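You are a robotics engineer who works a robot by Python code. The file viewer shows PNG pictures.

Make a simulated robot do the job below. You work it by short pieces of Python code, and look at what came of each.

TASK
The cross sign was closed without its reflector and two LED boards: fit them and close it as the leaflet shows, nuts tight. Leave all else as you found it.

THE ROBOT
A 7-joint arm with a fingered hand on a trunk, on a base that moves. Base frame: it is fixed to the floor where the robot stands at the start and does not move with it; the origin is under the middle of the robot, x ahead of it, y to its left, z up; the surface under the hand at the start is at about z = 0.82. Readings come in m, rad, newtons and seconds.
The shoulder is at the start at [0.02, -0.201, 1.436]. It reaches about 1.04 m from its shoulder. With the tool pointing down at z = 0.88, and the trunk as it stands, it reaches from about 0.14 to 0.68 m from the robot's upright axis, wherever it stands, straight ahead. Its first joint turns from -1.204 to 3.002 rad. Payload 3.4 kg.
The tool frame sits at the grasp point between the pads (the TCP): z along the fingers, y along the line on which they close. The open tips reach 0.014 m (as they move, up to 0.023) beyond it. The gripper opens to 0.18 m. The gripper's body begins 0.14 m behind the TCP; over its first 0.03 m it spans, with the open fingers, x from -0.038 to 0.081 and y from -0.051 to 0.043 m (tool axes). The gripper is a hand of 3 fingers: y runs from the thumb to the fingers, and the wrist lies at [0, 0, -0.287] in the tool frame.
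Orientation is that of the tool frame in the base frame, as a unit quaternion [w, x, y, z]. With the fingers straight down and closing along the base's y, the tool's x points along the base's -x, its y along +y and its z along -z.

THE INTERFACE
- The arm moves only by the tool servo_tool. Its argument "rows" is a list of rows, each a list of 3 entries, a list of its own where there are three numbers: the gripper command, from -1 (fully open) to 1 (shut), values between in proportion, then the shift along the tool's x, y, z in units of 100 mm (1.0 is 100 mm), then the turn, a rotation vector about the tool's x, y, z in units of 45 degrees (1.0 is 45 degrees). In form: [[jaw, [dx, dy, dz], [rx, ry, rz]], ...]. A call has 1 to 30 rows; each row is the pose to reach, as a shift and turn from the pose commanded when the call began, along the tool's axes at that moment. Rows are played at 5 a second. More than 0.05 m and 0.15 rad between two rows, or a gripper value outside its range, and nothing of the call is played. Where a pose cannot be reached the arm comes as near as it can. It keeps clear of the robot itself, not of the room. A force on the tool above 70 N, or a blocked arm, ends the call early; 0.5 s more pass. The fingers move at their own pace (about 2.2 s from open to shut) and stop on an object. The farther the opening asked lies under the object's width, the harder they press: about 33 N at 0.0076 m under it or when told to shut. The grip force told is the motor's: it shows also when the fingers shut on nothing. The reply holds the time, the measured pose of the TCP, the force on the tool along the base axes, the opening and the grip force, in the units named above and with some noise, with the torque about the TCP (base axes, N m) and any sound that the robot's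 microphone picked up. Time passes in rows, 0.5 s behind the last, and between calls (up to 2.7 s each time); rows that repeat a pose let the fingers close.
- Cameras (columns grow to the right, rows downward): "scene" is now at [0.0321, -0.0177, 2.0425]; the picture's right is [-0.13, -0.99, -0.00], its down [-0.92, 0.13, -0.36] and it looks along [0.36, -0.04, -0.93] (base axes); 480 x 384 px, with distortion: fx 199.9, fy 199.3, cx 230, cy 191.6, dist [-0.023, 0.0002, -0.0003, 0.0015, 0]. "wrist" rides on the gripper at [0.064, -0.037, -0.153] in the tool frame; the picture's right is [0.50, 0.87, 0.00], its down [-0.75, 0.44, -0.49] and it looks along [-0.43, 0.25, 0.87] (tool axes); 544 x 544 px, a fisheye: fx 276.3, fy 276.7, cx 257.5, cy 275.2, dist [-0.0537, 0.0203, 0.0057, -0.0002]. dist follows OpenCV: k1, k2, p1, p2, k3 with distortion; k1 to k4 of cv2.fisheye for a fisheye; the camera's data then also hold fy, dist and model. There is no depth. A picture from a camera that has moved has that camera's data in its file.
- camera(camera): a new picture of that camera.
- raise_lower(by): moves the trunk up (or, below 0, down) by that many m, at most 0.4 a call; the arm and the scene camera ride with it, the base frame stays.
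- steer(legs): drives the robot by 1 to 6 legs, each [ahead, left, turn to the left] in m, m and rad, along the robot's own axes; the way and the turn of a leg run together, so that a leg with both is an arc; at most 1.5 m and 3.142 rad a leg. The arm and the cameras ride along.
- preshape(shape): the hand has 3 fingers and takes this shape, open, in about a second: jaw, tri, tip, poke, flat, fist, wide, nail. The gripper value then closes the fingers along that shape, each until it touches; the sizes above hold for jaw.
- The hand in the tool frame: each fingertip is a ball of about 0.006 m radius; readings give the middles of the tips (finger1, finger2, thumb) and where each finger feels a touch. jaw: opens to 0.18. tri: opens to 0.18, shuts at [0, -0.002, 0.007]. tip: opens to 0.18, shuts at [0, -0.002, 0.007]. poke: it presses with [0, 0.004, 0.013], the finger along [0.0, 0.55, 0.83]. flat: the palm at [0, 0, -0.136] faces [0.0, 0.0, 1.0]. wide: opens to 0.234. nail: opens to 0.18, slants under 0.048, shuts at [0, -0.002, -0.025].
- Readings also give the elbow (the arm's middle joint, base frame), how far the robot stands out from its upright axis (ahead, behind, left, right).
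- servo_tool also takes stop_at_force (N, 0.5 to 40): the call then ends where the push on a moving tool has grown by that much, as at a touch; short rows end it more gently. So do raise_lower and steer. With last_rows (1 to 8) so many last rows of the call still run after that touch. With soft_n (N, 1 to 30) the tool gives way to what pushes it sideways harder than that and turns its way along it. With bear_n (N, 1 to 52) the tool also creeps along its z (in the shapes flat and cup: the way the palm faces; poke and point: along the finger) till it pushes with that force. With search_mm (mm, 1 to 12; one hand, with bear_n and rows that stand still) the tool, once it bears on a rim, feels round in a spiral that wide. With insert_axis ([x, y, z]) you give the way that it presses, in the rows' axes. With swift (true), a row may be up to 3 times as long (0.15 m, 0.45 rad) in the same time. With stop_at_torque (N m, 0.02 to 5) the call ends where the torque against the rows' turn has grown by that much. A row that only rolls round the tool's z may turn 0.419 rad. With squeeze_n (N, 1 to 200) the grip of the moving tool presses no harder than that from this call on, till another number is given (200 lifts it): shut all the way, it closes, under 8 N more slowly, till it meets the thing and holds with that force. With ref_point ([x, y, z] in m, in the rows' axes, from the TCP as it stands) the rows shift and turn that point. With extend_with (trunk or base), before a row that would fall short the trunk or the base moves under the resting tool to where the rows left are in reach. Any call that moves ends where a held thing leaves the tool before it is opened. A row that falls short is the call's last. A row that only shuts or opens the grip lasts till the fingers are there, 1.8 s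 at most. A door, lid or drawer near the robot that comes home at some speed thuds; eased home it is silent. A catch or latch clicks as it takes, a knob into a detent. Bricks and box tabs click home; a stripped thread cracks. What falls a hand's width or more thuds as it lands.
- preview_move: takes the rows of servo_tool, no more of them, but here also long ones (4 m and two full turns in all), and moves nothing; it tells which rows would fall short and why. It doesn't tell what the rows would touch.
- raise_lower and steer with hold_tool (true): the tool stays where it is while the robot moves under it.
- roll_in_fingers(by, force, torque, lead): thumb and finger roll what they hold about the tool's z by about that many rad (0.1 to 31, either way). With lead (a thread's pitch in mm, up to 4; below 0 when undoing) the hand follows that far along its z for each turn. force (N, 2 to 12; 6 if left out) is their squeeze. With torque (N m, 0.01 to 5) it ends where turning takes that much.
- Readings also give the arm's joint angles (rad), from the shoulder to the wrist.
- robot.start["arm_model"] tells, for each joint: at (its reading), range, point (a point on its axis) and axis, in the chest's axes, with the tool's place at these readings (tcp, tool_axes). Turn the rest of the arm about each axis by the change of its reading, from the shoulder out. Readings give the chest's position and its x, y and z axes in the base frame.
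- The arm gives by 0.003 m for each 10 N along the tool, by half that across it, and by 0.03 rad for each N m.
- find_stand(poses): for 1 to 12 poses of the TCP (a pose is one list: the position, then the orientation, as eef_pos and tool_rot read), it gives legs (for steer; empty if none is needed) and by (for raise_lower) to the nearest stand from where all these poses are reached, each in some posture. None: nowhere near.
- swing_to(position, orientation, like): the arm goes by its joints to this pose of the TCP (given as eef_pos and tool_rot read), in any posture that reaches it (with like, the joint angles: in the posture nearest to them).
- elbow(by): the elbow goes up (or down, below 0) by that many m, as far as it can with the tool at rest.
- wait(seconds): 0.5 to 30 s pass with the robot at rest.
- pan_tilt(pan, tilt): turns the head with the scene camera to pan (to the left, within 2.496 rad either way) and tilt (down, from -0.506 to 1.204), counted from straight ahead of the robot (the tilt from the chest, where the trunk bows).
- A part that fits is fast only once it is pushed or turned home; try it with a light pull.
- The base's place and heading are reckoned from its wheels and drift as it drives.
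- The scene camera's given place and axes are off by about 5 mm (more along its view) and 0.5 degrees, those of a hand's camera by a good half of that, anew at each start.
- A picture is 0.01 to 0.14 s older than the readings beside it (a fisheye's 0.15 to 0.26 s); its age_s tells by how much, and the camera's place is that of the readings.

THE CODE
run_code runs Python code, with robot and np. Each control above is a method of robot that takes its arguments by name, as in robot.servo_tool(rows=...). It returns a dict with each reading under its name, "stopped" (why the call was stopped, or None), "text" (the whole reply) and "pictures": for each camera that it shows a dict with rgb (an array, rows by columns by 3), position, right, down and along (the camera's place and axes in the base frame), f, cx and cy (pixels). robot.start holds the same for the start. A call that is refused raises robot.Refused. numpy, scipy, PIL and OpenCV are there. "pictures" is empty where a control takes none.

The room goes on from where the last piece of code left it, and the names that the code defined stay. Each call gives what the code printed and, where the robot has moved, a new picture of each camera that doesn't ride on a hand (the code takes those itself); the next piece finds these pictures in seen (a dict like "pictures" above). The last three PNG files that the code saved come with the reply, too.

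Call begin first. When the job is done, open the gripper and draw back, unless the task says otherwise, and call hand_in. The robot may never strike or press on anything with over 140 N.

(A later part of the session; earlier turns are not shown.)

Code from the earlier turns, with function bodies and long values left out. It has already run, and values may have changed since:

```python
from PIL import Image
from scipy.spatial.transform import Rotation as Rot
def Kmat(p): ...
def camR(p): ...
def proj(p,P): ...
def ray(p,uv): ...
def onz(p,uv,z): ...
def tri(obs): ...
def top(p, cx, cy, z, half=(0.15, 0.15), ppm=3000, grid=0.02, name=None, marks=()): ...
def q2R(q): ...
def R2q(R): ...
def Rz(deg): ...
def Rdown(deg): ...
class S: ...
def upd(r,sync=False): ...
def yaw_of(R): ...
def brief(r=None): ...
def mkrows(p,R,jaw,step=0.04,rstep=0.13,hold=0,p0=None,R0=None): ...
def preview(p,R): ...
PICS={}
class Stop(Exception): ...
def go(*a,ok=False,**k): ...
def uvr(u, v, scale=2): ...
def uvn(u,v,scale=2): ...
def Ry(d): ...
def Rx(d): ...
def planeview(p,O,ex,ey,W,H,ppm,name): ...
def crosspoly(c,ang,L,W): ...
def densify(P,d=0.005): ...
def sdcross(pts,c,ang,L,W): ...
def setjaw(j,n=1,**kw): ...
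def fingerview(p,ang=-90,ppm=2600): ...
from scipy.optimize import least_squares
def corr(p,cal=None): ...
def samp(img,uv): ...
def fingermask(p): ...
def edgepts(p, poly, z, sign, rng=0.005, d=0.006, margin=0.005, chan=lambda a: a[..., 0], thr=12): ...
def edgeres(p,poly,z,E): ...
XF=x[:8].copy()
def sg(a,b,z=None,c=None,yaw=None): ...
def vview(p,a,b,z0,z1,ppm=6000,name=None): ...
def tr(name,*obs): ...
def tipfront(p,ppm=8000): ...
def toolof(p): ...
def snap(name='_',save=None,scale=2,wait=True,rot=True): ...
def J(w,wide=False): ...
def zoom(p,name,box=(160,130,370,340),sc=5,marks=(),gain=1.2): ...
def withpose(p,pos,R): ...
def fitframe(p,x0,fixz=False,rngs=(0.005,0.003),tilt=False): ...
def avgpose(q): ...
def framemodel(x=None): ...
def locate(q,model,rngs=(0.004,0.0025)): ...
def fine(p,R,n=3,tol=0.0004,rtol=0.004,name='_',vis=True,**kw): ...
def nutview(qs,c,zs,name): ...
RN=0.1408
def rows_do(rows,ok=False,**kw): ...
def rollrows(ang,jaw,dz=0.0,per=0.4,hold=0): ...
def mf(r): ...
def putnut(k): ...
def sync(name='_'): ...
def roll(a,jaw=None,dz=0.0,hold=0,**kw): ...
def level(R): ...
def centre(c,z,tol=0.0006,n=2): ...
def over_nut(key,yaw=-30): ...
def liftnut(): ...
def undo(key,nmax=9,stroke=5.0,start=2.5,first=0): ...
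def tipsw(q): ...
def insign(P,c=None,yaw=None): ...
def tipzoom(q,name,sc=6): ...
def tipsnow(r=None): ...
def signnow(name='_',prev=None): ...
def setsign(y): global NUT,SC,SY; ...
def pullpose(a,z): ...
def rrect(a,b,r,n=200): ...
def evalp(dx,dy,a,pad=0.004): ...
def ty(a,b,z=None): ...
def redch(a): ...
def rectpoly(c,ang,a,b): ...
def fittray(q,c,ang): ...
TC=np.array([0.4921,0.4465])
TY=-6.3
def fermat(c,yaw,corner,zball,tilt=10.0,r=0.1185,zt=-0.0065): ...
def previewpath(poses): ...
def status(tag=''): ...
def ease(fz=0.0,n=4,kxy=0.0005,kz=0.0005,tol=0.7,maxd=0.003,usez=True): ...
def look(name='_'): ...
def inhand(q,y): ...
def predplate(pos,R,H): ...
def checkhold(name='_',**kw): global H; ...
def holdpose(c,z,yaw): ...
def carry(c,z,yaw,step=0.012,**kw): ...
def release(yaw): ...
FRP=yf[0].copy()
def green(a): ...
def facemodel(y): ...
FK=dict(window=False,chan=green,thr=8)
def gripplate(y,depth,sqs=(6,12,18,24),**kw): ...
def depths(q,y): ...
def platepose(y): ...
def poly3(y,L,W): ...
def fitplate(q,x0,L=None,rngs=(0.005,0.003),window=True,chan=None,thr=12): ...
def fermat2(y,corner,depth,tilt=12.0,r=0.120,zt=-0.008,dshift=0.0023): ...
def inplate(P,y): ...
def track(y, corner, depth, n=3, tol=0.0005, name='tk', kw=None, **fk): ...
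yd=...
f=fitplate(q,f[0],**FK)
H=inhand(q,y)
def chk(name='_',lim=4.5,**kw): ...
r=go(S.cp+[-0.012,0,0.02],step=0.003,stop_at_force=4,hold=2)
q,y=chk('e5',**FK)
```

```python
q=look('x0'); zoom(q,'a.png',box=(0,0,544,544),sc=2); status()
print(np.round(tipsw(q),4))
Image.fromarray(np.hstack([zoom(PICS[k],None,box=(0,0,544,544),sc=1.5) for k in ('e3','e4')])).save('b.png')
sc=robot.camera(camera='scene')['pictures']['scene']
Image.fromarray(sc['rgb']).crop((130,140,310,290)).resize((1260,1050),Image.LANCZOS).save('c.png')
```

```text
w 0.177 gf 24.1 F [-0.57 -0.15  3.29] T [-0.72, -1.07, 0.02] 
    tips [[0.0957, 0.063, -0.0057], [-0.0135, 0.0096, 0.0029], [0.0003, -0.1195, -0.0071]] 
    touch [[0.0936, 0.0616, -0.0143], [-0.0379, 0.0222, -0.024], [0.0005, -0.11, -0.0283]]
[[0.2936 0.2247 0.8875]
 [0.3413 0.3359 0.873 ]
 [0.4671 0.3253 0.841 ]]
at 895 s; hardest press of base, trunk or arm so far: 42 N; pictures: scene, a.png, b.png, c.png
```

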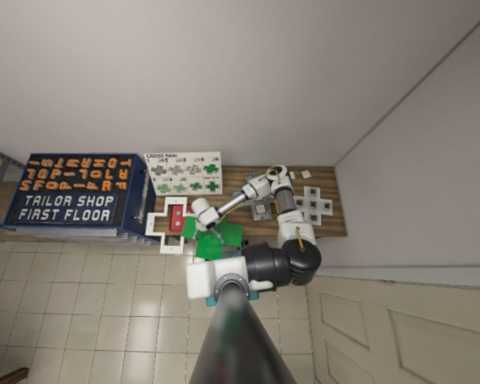

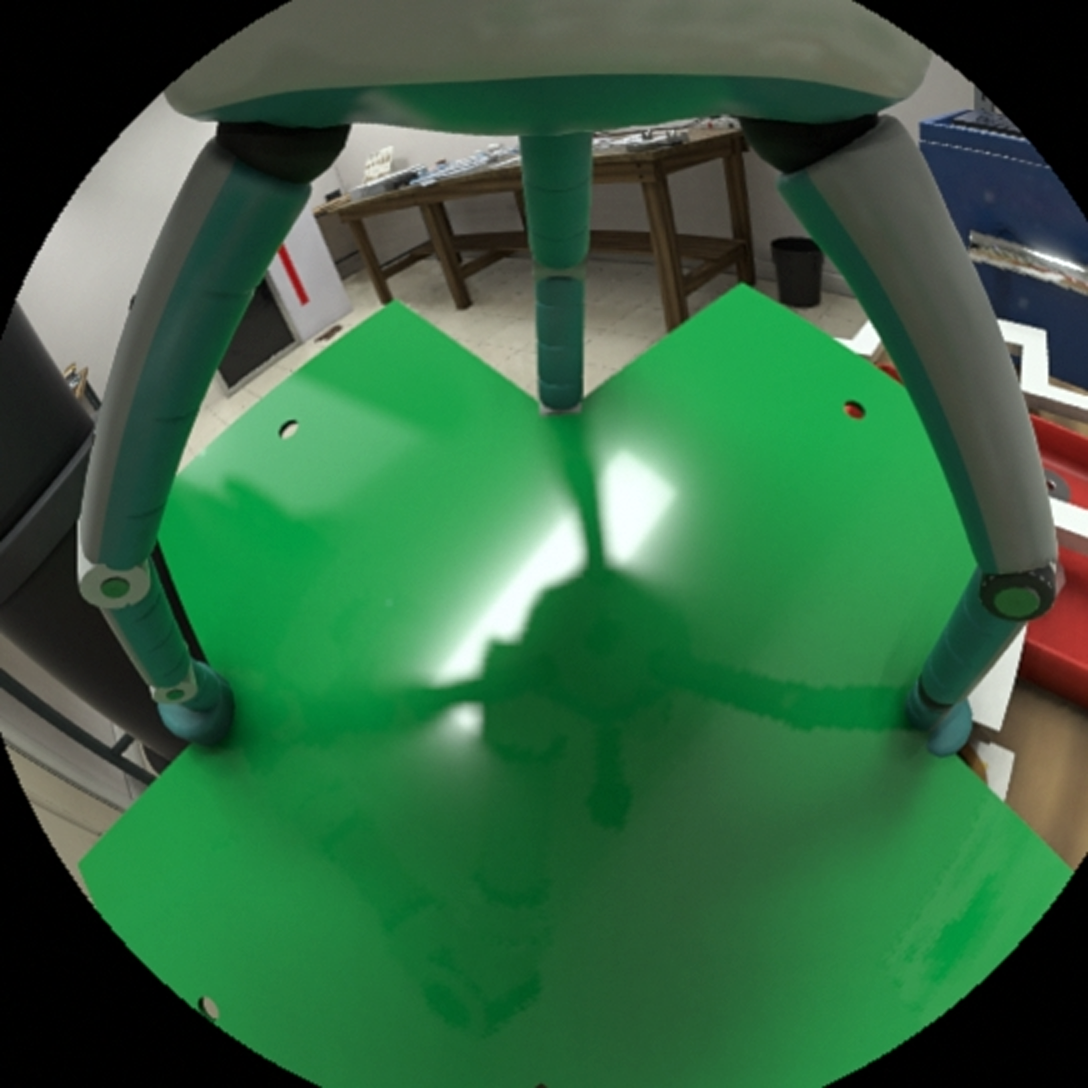

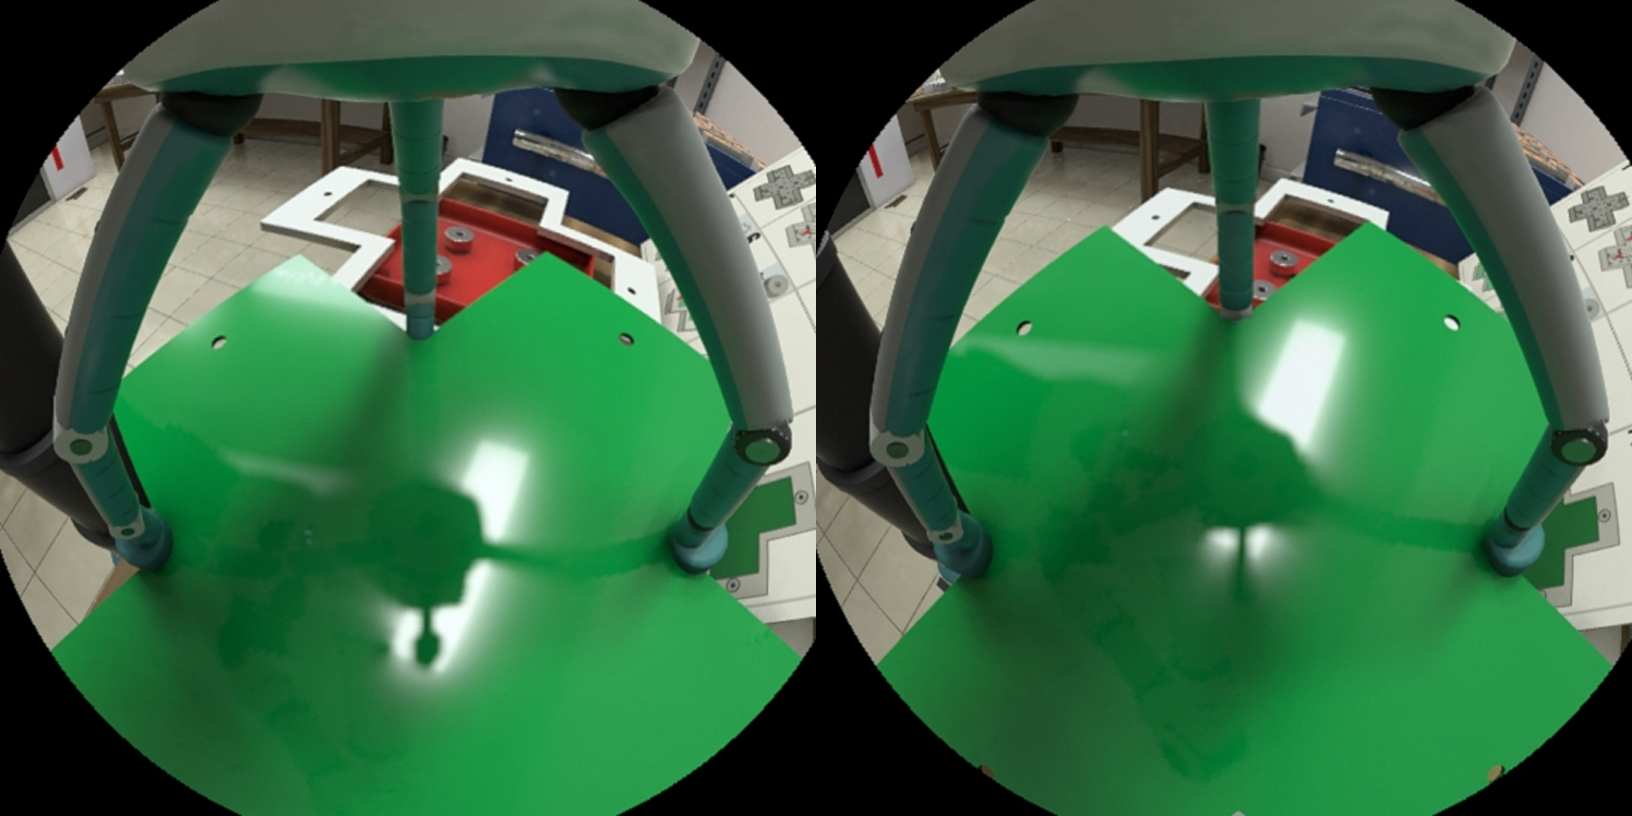

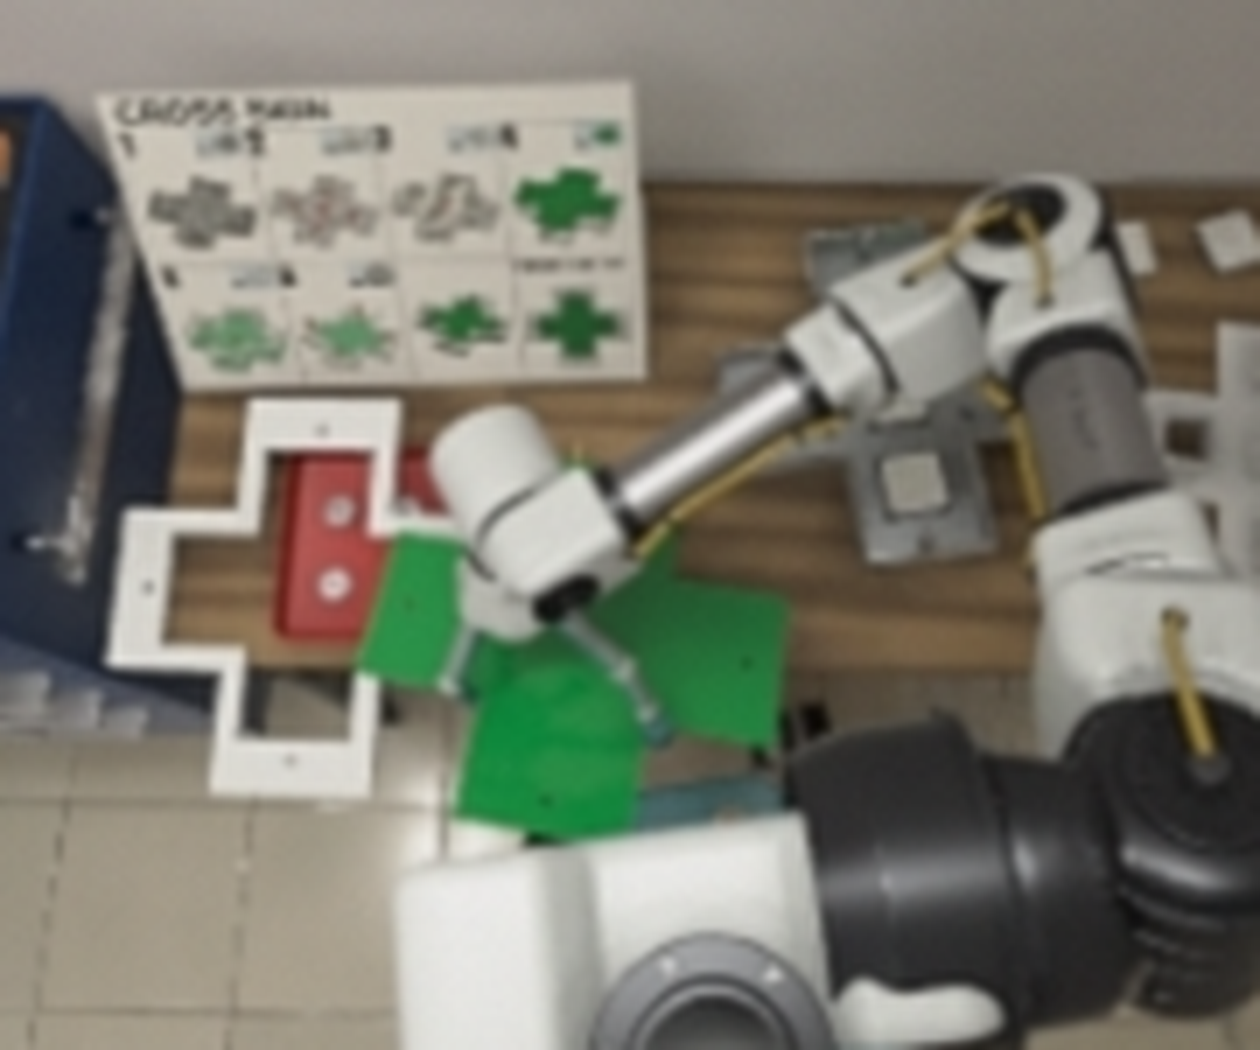

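```python
def pnp(q,pts,uvs,y0):
    pts=np.array([[*p,0] for p in pts]); uvs=np.array(uvs)
    def f(y):
        c,Rp=platepose(y); return (proj(q,c+pts@Rp.T)-uvs).ravel()
    s=least_squares(f,y0,x_scale=[1e-3]*3+[0.3,0.005,0.005]); return s.x,np.round(s.fun,1)
a_,b_=XF[4]/2,XF[5]/2
pts=[(-a_,b_),(-b_,a_),(-RN,0),(0,RN),(-b_,-a_),(0,-RN),(b_,-b_)]
uv=[(393,300),(744,283),(289,429),(854,409),(79,865),(208,1006),(541,1083)]
y,e=pnp(q,pts,[uvr(*u) for u in uv],np.array([0.38,0.27,0.88,-15,-0.2,0.1])); print(np.round(y,4),e)
f=fitplate(q,y,rngs=(0.003,0.003),**FK); print(np.round(f[0],4),f[1:]); y=f[0]
print(np.round(poly3(y,XF[4],XF[5]),3)); print(inplate(tipsw(q),y))
H=inhand(q,y); print(H[0],np.degrees(np.arccos(-H[1][2,2])))
def scuv(u,v): return np.array([130+(u+.5)/7-.5,140+(v+.5)/7-.5])
print('frame corners',np.round(onz(sc,[scuv(*u) for u in ((247,399),(402,399),(124,508),(107,665),(210,795),(370,793))],0.853),3))
print('tray',np.round(onz(sc,[scuv(*u) for u in ((288,452),(277,638))],0.845),3))
print(np.round(crosspoly(FRP,FRP[3],XF[4],XF[5]),3),rectpoly(TC,TY,0.084,0.073))
qe=PICS['e4']
ye,e=pnp(qe,[(-a_,b_),(-b_,a_),(-RN,0),(0,RN),(0,-RN),(RN,0)],[uvr(u-816,v,1.5) for u,v in ((1109,225),(1369,221),(1024,328),(1452,323),(986,773),(1496,773))],np.array([0.49,0.19,0.91,-30,0.1,0.1])); print(np.round(ye,4),e,inplate(tipsw(qe),ye))
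```

```text
[  0.3814   0.2732   0.8787 -14.8821  -0.2893   0.1819] [-1.4  0.3  1.5  0.4  0.5 -0.2 -0.5 -0.4 -0.   0.9 -0.4 -1.2  0.3  0.1]
[  0.3821   0.2727   0.8805 -14.8893  -0.2867   0.1775] (0.22, 82)
[[0.555 0.296 0.835]
 [0.463 0.321 0.866]
 [0.492 0.416 0.875]
 [0.368 0.449 0.916]
 [0.339 0.354 0.907]
 [0.247 0.378 0.938]
 [0.209 0.249 0.926]
 [0.301 0.225 0.895]
 [0.273 0.129 0.886]
 [0.397 0.096 0.845]
 [0.425 0.192 0.854]
 [0.517 0.167 0.823]]
[[-71.7 -70.3  -9.4]
 [-50.6  48.1 -28.8]
 [ 77.5  70.9 -23.2]]
[ 0.04875197 -0.02472702 -0.02252618] 5.161673174146042
frame corners [[0.641 0.547 0.853]
 [0.623 0.409 0.853]
 [0.554 0.655 0.853]
 [0.419 0.668 0.853]
 [0.303 0.583 0.853]
 [0.288 0.454 0.853]]
tray [[0.589 0.514 0.845]
 [0.425 0.528 0.845]]
[[0.645 0.51 ]
 [0.546 0.521]
 [0.557 0.621]
 [0.423 0.636]
 [0.412 0.536]
 [0.312 0.547]
 [0.297 0.413]
 [0.397 0.402]
 [0.386 0.302]
 [0.52  0.287]
 [0.531 0.387]
 [0.63  0.376]] [[0.58360332 0.50984147]
 [0.41661788 0.52827683]
 [0.40059668 0.38315853]
 [0.56758212 0.36472317]]
[  0.491    0.1914   0.9073 -28.033    0.0525   0.226 ] [ 1.5  0.  -0.2 -0.6 -0.9  0.6 -0.1  0.  -0.2  0.1 -0.1 -0.2] [[-70.2 -72.1  -7.1]
 [-52.3  52.  -25.8]
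 [ 75.4  70.1  -7.6]]
at 895 s; hardest press of base, trunk or arm so far: 42 N; pictures: none, as the robot has not moved
```

```python
def checkhold(name='_',**kw):
    global H
    q=look(name); f=fitplate(q,predplate(q['eef'],q['R'],H),**kw); H2=inhand(q,f[0])
    dp=(H2[0]-H[0])*1000; dr=Rot.from_matrix(H[1].T@H2[1]).as_rotvec()*1000
    print('plate',np.round(f[0],4),f[1:],'slip mm',np.round(dp,2),'mrad',np.round(dr,1),'F',mf(S.last),'T',S.last['ft_torque'],'w',S.last['width'])
    if f[2]<45 or f[1]>0.4 or np.linalg.norm(dp)>6 or np.linalg.norm(dr)>80:
        zoom(q,'bad.png',box=(0,0,544,544),sc=2); raise Stop('fit not trusted')
    H=H2; return q,f[0]
S.cp,S.cR=q['eef'].copy(),q['R'].copy()
r=go(S.cp+[0.006,-0.002,0.012],step=0.0015,stop_at_force=10,hold=3,ok=True); status()
print([l for l in r['text'].split('\n') if 'leant' in l or 'sound' in l])
q,y=chk('x1',**FK); zoom(q,'a.png',box=(0,0,544,544),sc=2);
```

```text
t=898 pos [0.3566 0.3206 0.8817] yaw 89.9 z [-0.332  0.106 -0.937] F [0.2, 1.0, -0.3] T [-0.21, -0.35, 0.0] w 0.1768 gf 24.2 stop None snd 
 w 0.1768 gf 24.2 F [-0.24  0.21  0.18] T [-0.21, -0.35, 0.0] 
    tips [[0.0957, 0.063, -0.0057], [-0.0142, 0.0073, 0.0022], [0.0003, -0.1195, -0.0071]] 
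    touch [[0.0944, 0.0609, -0.0139], [-0.0379, 0.0222, -0.025], [0.0006, -0.1099, -0.0283]]
[]
plate [  0.3872   0.2714   0.8882 -14.826   -0.3231   0.214 ] (0.17, 83) slip mm [ 0.02 -0.18  1.03] mrad [13.3 15.2 -1.6] F [-0.65  0.52  0.22] T [-0.26, -0.27, 0.0] w 0.1768
   depths [ 8.5 28.7 21.9]
at 899 s; hardest press of base, trunk or arm so far: 42 N; pictures: scene, a.png
```

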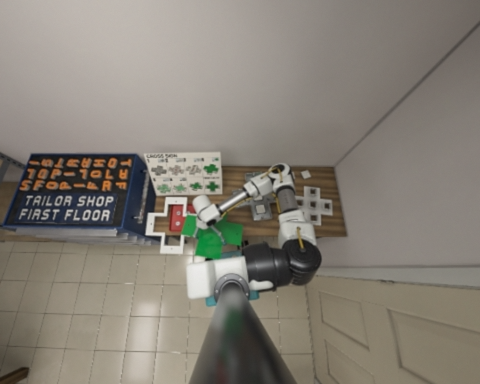

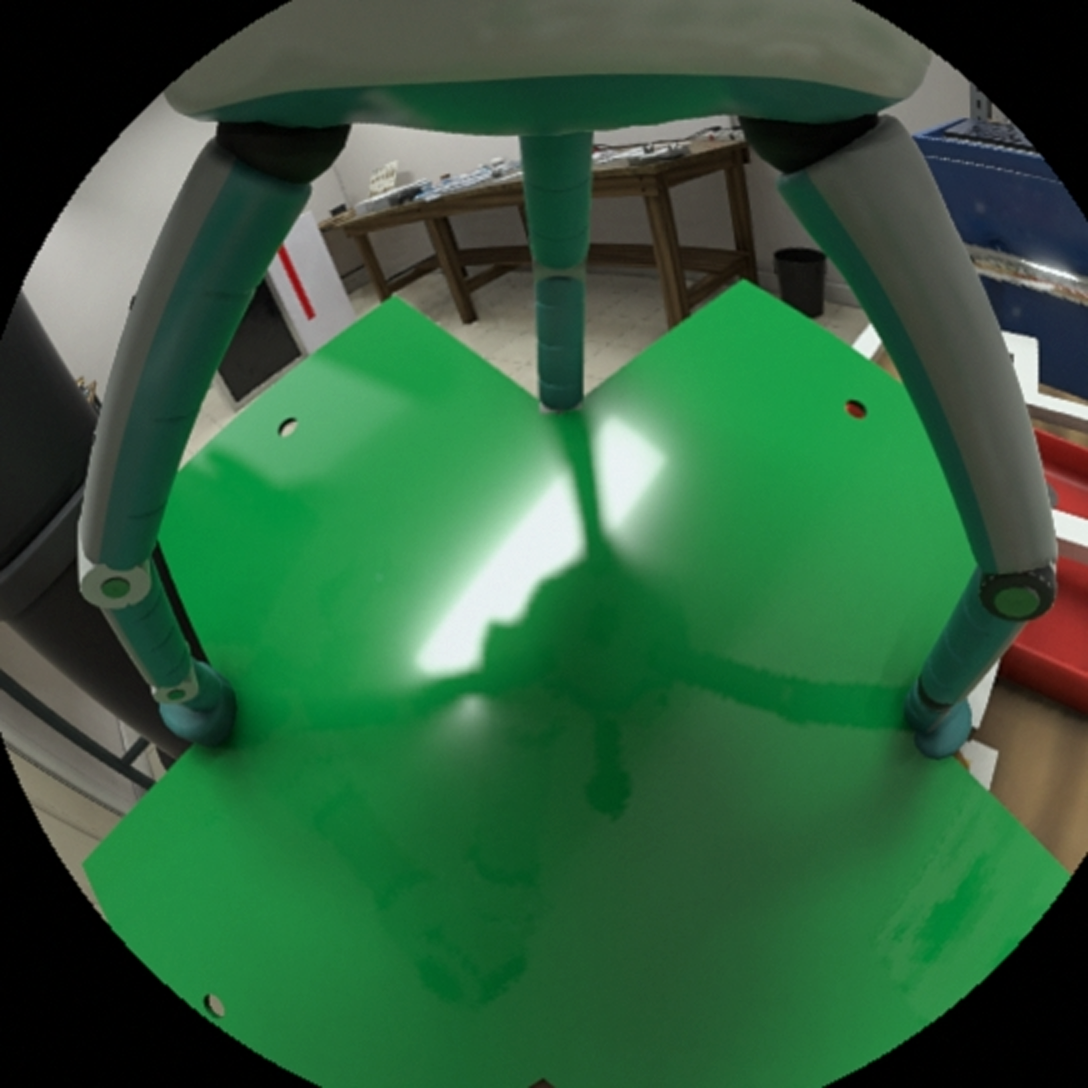

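```python
r=go(S.cp+[0.008,-0.006,0.018],step=0.002,stop_at_force=8,hold=3,ok=True); status()
q,y=chk('x2',**FK); zoom(q,'a.png',box=(0,0,544,544),sc=2); print(np.round(poly3(y,XF[4],XF[5]),3),np.round(tipsw(q),3))
```

```text
t=902 pos [0.3653 0.3143 0.8993] yaw 89.9 z [-0.339  0.107 -0.935] F [-0.5, -0.6, -2.1] T [0.15, 0.09, -0.01] w 0.177 gf 23.8 stop None snd 
 w 0.177 gf 23.8 F [ 0.09 -0.14 -2.4 ] T [0.15, 0.09, -0.01] 
    tips [[0.0957, 0.063, -0.0057], [-0.013, 0.0082, 0.0011], [0.0003, -0.1195, -0.0071]] 
    touch [[0.0938, 0.0616, -0.0132], [-0.037, 0.0218, -0.0261], [0.0011, -0.1103, -0.0257]]
plate [  0.3954   0.2647   0.9048 -14.6028  -0.3497   0.2402] (0.13, 80) slip mm [-0.13  0.01  1.24] mrad [13.6 20.4  0.2] F [-0.03 -0.08 -2.03] T [0.13, 0.09, 0.03] w 0.177
   depths [ 7.7 28.5 20.3]
[[0.566 0.289 0.851]
 [0.476 0.313 0.888]
 [0.506 0.408 0.9  ]
 [0.385 0.439 0.95 ]
 [0.355 0.344 0.938]
 [0.265 0.368 0.975]
 [0.225 0.24  0.959]
 [0.315 0.217 0.921]
 [0.285 0.122 0.909]
 [0.406 0.09  0.859]
 [0.436 0.185 0.871]
 [0.526 0.162 0.834]] [[0.308 0.216 0.915]
 [0.356 0.327 0.902]
 [0.479 0.318 0.866]]
at 902 s; hardest press of base, trunk or arm so far: 42 N; pictures: scene, a.png
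```

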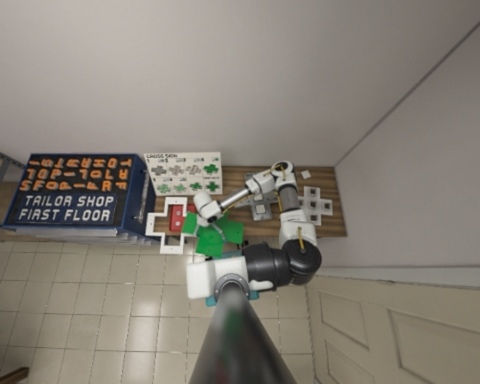

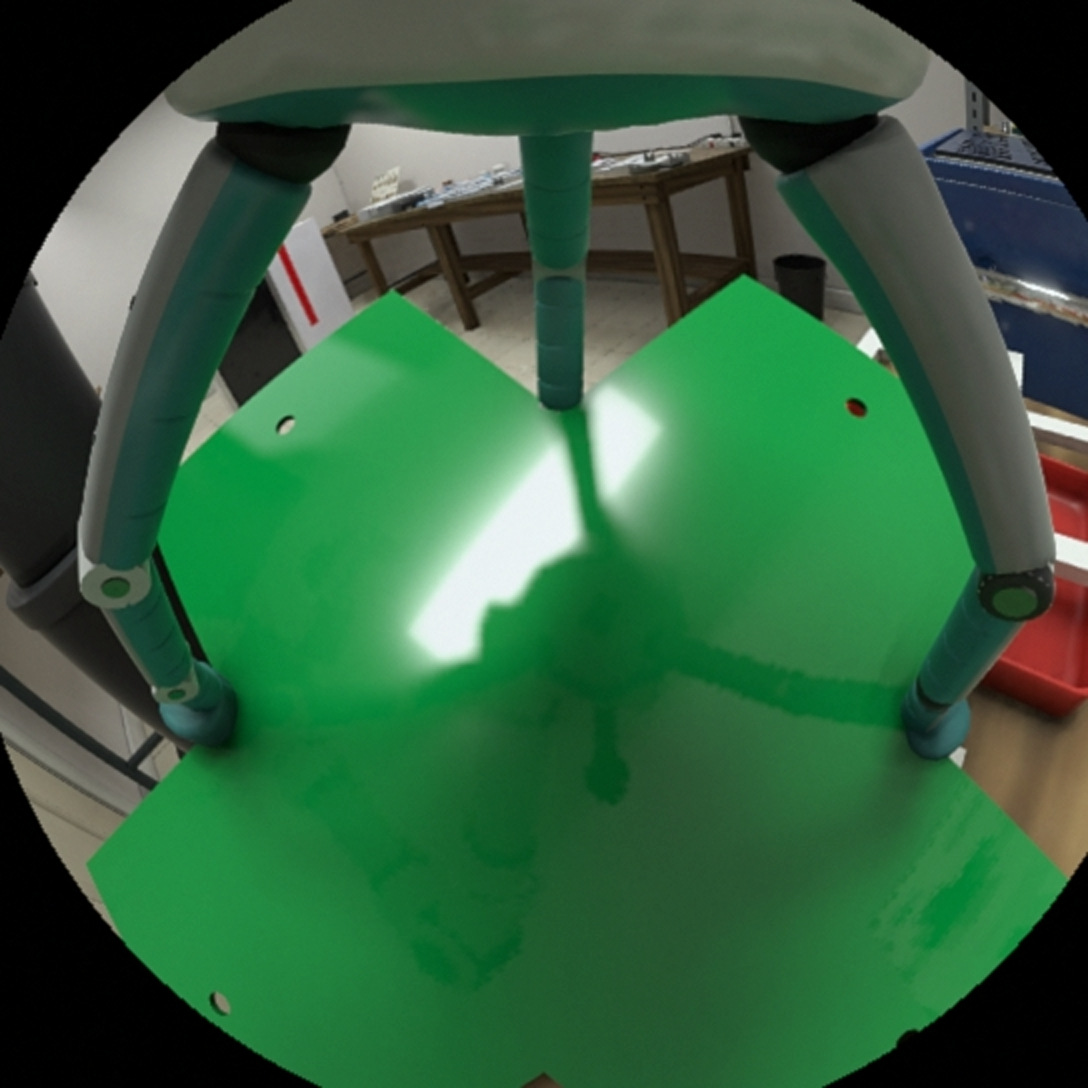

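```python
def carry(c,z,yaw,step=0.008,maxd=0.25,maxa=0.5,**kw):
    p,R=holdpose(c,z,yaw); w0=S.last['width']
    assert np.linalg.norm(p-S.cp)<maxd and Rot.from_matrix(S.cR.T@R).magnitude()<maxa and p[2]>0.845 and R[2,2]<-0.95,(p,R)
    kw.setdefault('stop_at_force',6)
    r=go(p,R,step=step,rstep=0.02,**kw)
    if abs(r['width']-w0)>0.004: raise Stop('width changed '+r['text'])
    return r
S.cp,S.cR=q['eef'].copy(),q['R'].copy()
print(holdpose((0.425,0.235),0.928,-10))
carry((0.425,0.235),0.928,-10,step=0.004,hold=1); q,y=chk('x3',**FK)
S.cp,S.cR=q['eef'].copy(),q['R'].copy()
carry((0.475,0.14),0.935,-3,step=0.005,hold=1); q,y=chk('x4',**FK)
zoom(q,'a.png',box=(0,0,544,544),sc=2);
```

```text
(array([0.39518867, 0.27817482, 0.90264858]), array([[ 0.10246217, -0.99473248, -0.00296609],
       [-0.98803614, -0.10142599, -0.1161781 ],
       [ 0.11526529,  0.01483447, -0.99322397]]))
t=908 pos [0.3947 0.279  0.9017] yaw 95.6 z [-0.003 -0.113 -0.994] F [-0.2, 0.2, -3.2] T [0.11, 0.1, 0.04] w 0.1768 gf 24.2 stop None snd 
plate [  0.4246   0.2359   0.9273 -10.2699  -0.0058   0.0018] (0.07, 76) slip mm [-0.28 -0.34  0.43] mrad [-2.   4.8  0.7] F [ 0.16  0.11 -2.65] T [0.12, 0.08, 0.0] w 0.1768
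   depths [ 7.7 29.  19.3]
t=913 pos [0.4397 0.1778 0.9115] yaw 103.0 z [ 0.016 -0.115 -0.993] F [0.0, -1.0, -2.1] T [0.09, 0.05, 0.0] w 0.1762 gf 24.4 stop None snd 
plate [ 0.4751  0.1394  0.935  -2.7793 -0.0062  0.0024] (0.13, 73) slip mm [0.09 0.23 0.35] mrad [2.3 7.3 0.7] F [ 0.28  0.44 -2.35] T [0.12, 0.07, 0.02] w 0.1762
   depths [ 6.9 29.2 18.6]
at 914 s; hardest press of base, trunk or arm so far: 42 N; pictures: scene, a.png
```

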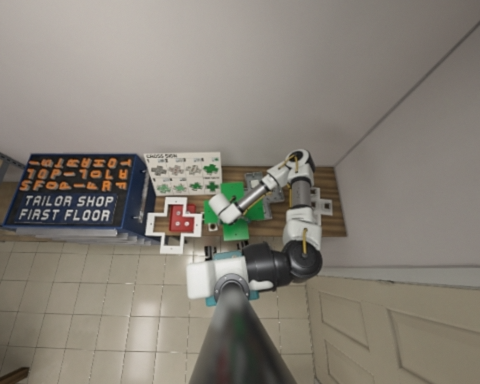

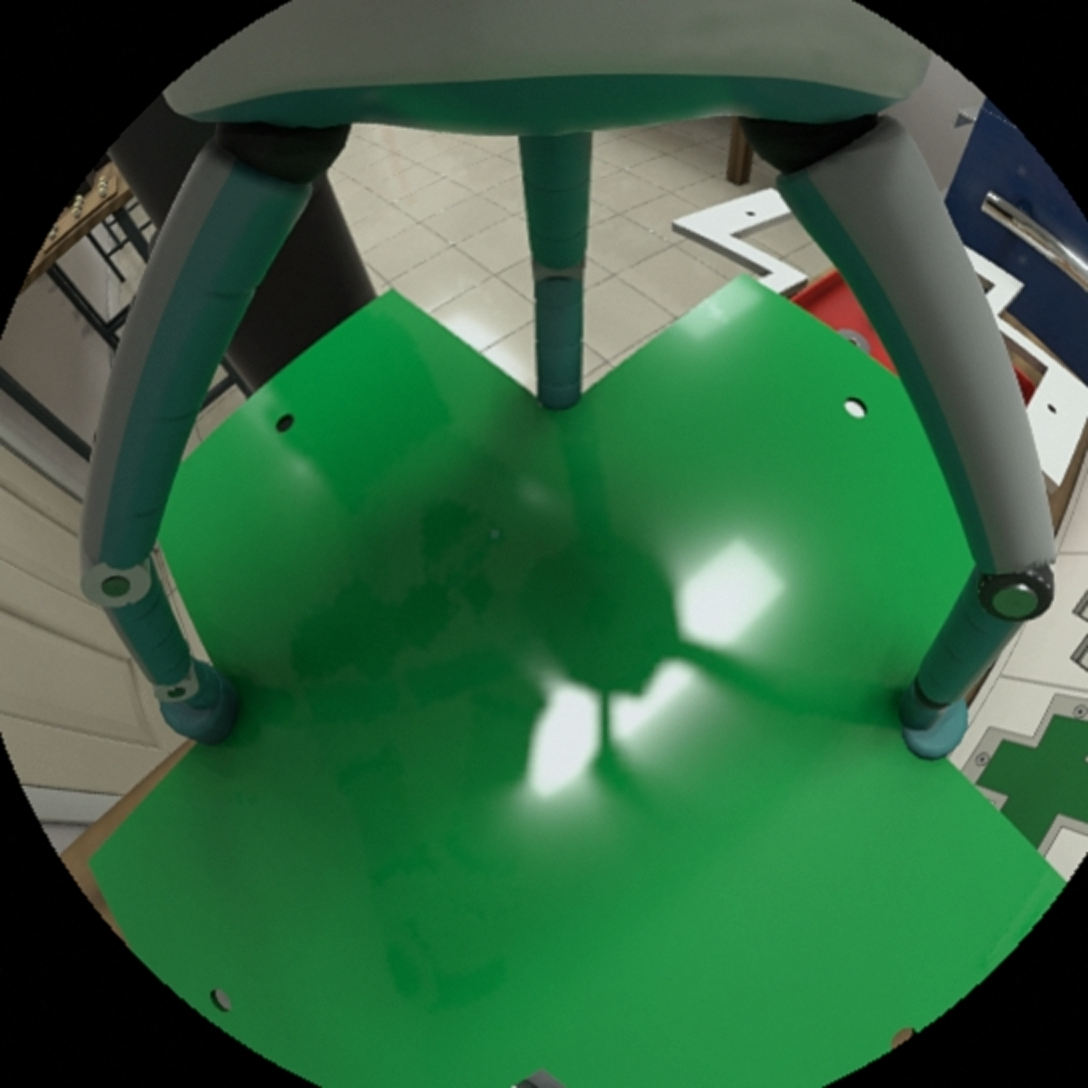

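```python
S.cp,S.cR=q['eef'].copy(),q['R'].copy()
REST=sg(-0.016,0.016)
carry(REST,0.932,1.3,step=0.005,hold=1); q,y=chk('x5',lim=3.5,**FK)
S.cp,S.cR=q['eef'].copy(),q['R'].copy()
carry(REST,0.902,1.3,step=0.003,hold=1,stop_at_force=3); q,y=chk('x6',lim=3,**FK)
S.cp,S.cR=q['eef'].copy(),q['R'].copy()
r=carry(REST,0.886,1.3,step=0.001,stop_at_force=3.5,ok=True); q,y=checkhold('x7',**FK); status()
print(np.round(insign(tipsw(q)),4))
zoom(q,'a.png',box=(0,0,544,544),sc=2);
```

```text
t=922 pos [0.5152 0.027  0.9061] yaw 107.3 z [ 0.026 -0.116 -0.993] F [0.6, -0.6, -2.8] T [0.08, 0.12, 0.01] w 0.1759 gf 24.2 stop None snd 
plate [ 0.5515 -0.0088  0.9303  1.2652 -0.008   0.0132] (0.14, 80) slip mm [-0.72  0.24  0.92] mrad [14.   3.  -2.6] F [-0.07  0.   -2.69] T [0.1, 0.11, -0.01] w 0.1759
   depths [ 5.1 29.  18.3]
t=925 pos [0.5142 0.0253 0.8783] yaw 107.1 z [ 0.035 -0.127 -0.991] F [-0.9, -0.3, -2.2] T [0.1, 0.09, -0.02] w 0.1763 gf 24.2 stop None snd 
plate [ 0.5507 -0.0101  0.902   1.2886 -0.0029  0.0003] (0.11, 83) slip mm [-0.14  0.02  0.54] mrad [0.2 1.9 0.4] F [-0.27  0.3  -2.65] T [0.09, 0.1, 0.02] w 0.1763
   depths [ 4.7 28.6 17.7]
t=929 pos [0.5119 0.0254 0.8688] yaw 107.2 z [ 0.038 -0.13  -0.991] F [0.3, 0.0, -1.7] T [0.03, 0.09, 0.05] w 0.1762 gf 23.6 stop stopped in row 14: the force on the tool changed by as much as was asked; the commanded pose now lies on the row's line, as far along as the tool got snd 
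plate [ 0.5495 -0.01    0.8925  1.3214 -0.0022 -0.0006] (0.09, 83) slip mm [0.07 0.   0.02] mrad [ 1.   3.3 -0.1] F [-0.18 -0.5  -1.88] T [0.0, 0.1, 0.01] w 0.1762
 w 0.1762 gf 24.7 F [-0.18 -0.5  -1.88] T [0.0, 0.1, 0.01] 
    tips [[0.0955, 0.0639, -0.0066], [-0.0145, 0.0089, 0.0025], [-0.0004, -0.118, -0.0069]] 
    touch [[0.0933, 0.061, -0.0122], [-0.037, 0.0223, -0.0265], [0.0011, -0.1107, -0.0238]]
[[-0.0893 -0.0558  0.8879]
 [-0.066   0.0628  0.8638]
 [ 0.0596  0.0854  0.8748]]
at 929 s; hardest press of base, trunk or arm so far: 42 N; pictures: scene, a.png
```

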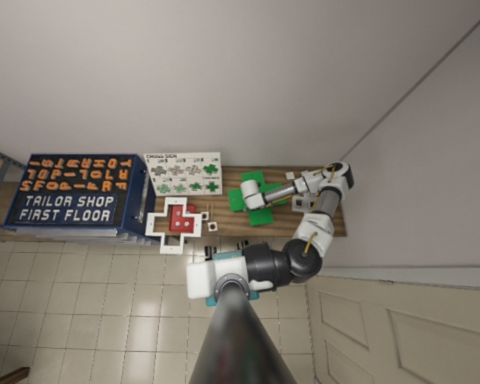

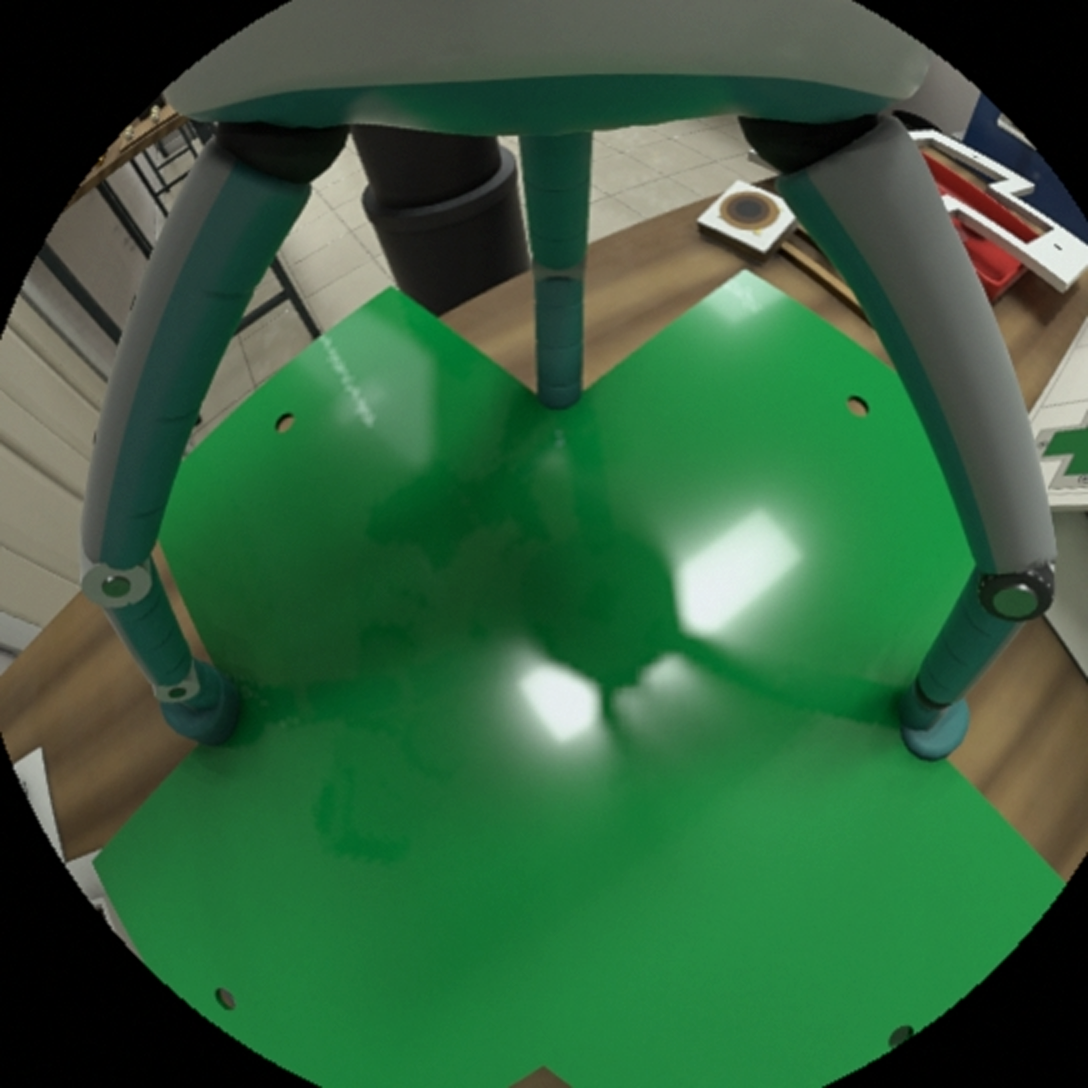

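```python
S.cp,S.cR=q['eef'].copy(),q['R'].copy()
r=go(S.cp+[0.0015,0,-0.0012],step=0.0006,hold=4); print(mf(r),r['ft_torque'])
for sq in (14,7,3):
    setjaw(1,5,squeeze_n=sq); status(sq)
setjaw(-1,5); status('open')
q=look('x8'); f=fitplate(q,y,**FK); print(np.round(f[0],4),f[1:],inplate(tipsw(q),f[0]).tolist()); y=f[0]
tipzoom(q,'a.png')
```

```text
t=931 pos [0.5143 0.0247 0.8688] yaw 107.1 z [ 0.038 -0.13  -0.991] F [-0.4, -0.2, 0.8] T [-0.08, 0.08, -0.05] w 0.1761 gf 24.0 stop None snd 
[-0.75 -0.21  0.21] [-0.08, 0.08, -0.05]
14 w 0.1767 gf 13.9 F [-0.96  0.08 -0.15] T [-0.02, 0.19, -0.01] 
    tips [[0.0958, 0.063, -0.0054], [-0.0157, 0.0087, 0.0038], [0.0004, -0.1192, -0.0076]] 
    touch [[0.0939, 0.0608, -0.012], [-0.0372, 0.0232, -0.027], [0.0007, -0.111, -0.0245]]
7 w 0.1802 gf 6.9 F [-0.32  0.02 -0.65] T [-0.08, 0.07, -0.01] 
    tips [[0.0958, 0.063, -0.0054], [-0.0205, 0.0126, 0.0045], [-0.0004, -0.121, -0.0079]] 
    touch [[0.094, 0.0605, -0.0121], None, [0.001, -0.1121, -0.0251]]
3 w 0.1794 gf 3.1 F [-0.18  0.27 -0.21] T [0.07, 0.05, -0.06] 
    tips [[0.0977, 0.0638, -0.007], [-0.0234, 0.0129, 0.0061], [0.0003, -0.12, -0.0079]] 
    touch [[0.0963, 0.0597, -0.0119], None, [0.0012, -0.1109, -0.0256]]
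open w 0.2341 gf 0.1 F [-0.19  0.28  0.01] T [0.02, -0.01, -0.02] 
    tips [[0.1069, 0.063, -0.0099], [-0.1079, 0.0623, -0.0098], [-0.0001, -0.1254, -0.0086]] 
    touch None
[ 0.5572 -0.0126  0.8927  3.1552 -0.002  -0.0007] (0.12, 86) [[-74.9, -76.1, -1.4], [-125.8, 130.6, -30.7], [81.6, 72.4, -15.6]]
at 939 s; hardest press of base, trunk or arm so far: 42 N; pictures: scene, a.png
```

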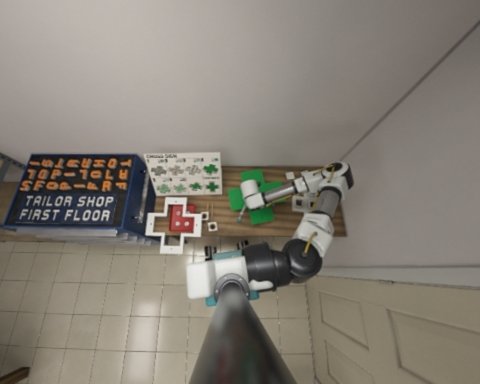

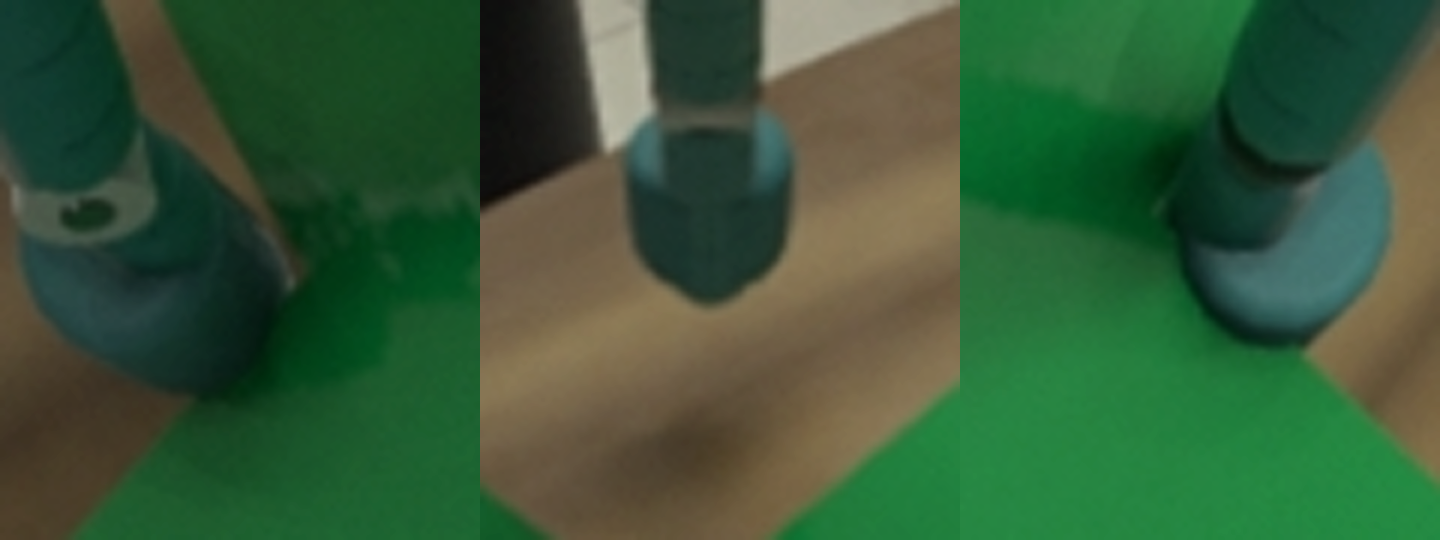

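```python
S.cp,S.cR=q['eef'].copy(),q['R'].copy()
go(S.cp+Rz(y[3]+135)[:,0]*0.002+[0,0,0.001],step=0.001,hold=1)
r=go(S.cp+[0,0,0.03],step=0.002,stop_at_force=2,hold=1)
go(S.cp+[0,0,0.05],step=0.01,hold=1)
q=look('x9'); f=fitplate(q,y,**FK); print(np.round(f[0],4),f[1:]); yrest=f[0]
go([0.52,0.2,1.0],Rdown(60))
go([0.5,0.42,0.99],Rdown(20),hold=2)
q=look('x10'); zoom(q,'a.png',box=(0,0,544,544),sc=2)
f=fitplate(q,[0.467,0.50,0.853,-6.4],rngs=(0.012,0.006,0.003)); print(np.round(f[0],4),f[1:])
top(q,0.48,0.45,0.845,half=(0.2,0.28),ppm=2500,grid=0.02,name='c.png',marks=list(rectpoly(TC,TY,0.084,0.073)));
```

```text
t=940 pos [0.5145 0.0249 0.8665] yaw 107.0 z [ 0.041 -0.129 -0.991] F [0.1, 0.3, -0.7] T [0.0, 0.03, -0.05] w 0.2341 gf 0.1 stop None snd 
t=944 pos [0.5131 0.0257 0.8973] yaw 107.0 z [ 0.041 -0.129 -0.991] F [0.3, -0.6, 0.2] T [-0.02, 0.02, -0.03] w 0.234 gf 0.0 stop None snd 
t=945 pos [0.5139 0.0269 0.9483] yaw 107.0 z [ 0.041 -0.129 -0.991] F [-0.9, -0.6, -0.3] T [0.0, 0.05, 0.0] w 0.234 gf 0.0 stop None snd 
[ 0.5567 -0.0127  0.8929  3.1965 -0.0021  0.0007] (0.12, 203)
t=948 pos [0.5198 0.1995 0.9995] yaw 59.8 z [ 0.001 -0.006 -1.   ] F [-0.1, -0.4, -0.1] T [0.0, 0.0, 0.01] w 0.234 gf 0.0 stop None snd 
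t=950 pos [0.4978 0.4208 0.989 ] yaw 20.1 z [-0.002  0.002 -1.   ] F [-0.1, 0.1, -0.2] T [0.01, -0.01, -0.02] w 0.234 gf 0.1 stop None snd 
[ 0.4547  0.5039  0.8407 -8.6019  0.1017 -0.0648] (0.15, 331)
at 950 s; hardest press of base, trunk or arm so far: 42 N; pictures: scene, a.png, c.png
```

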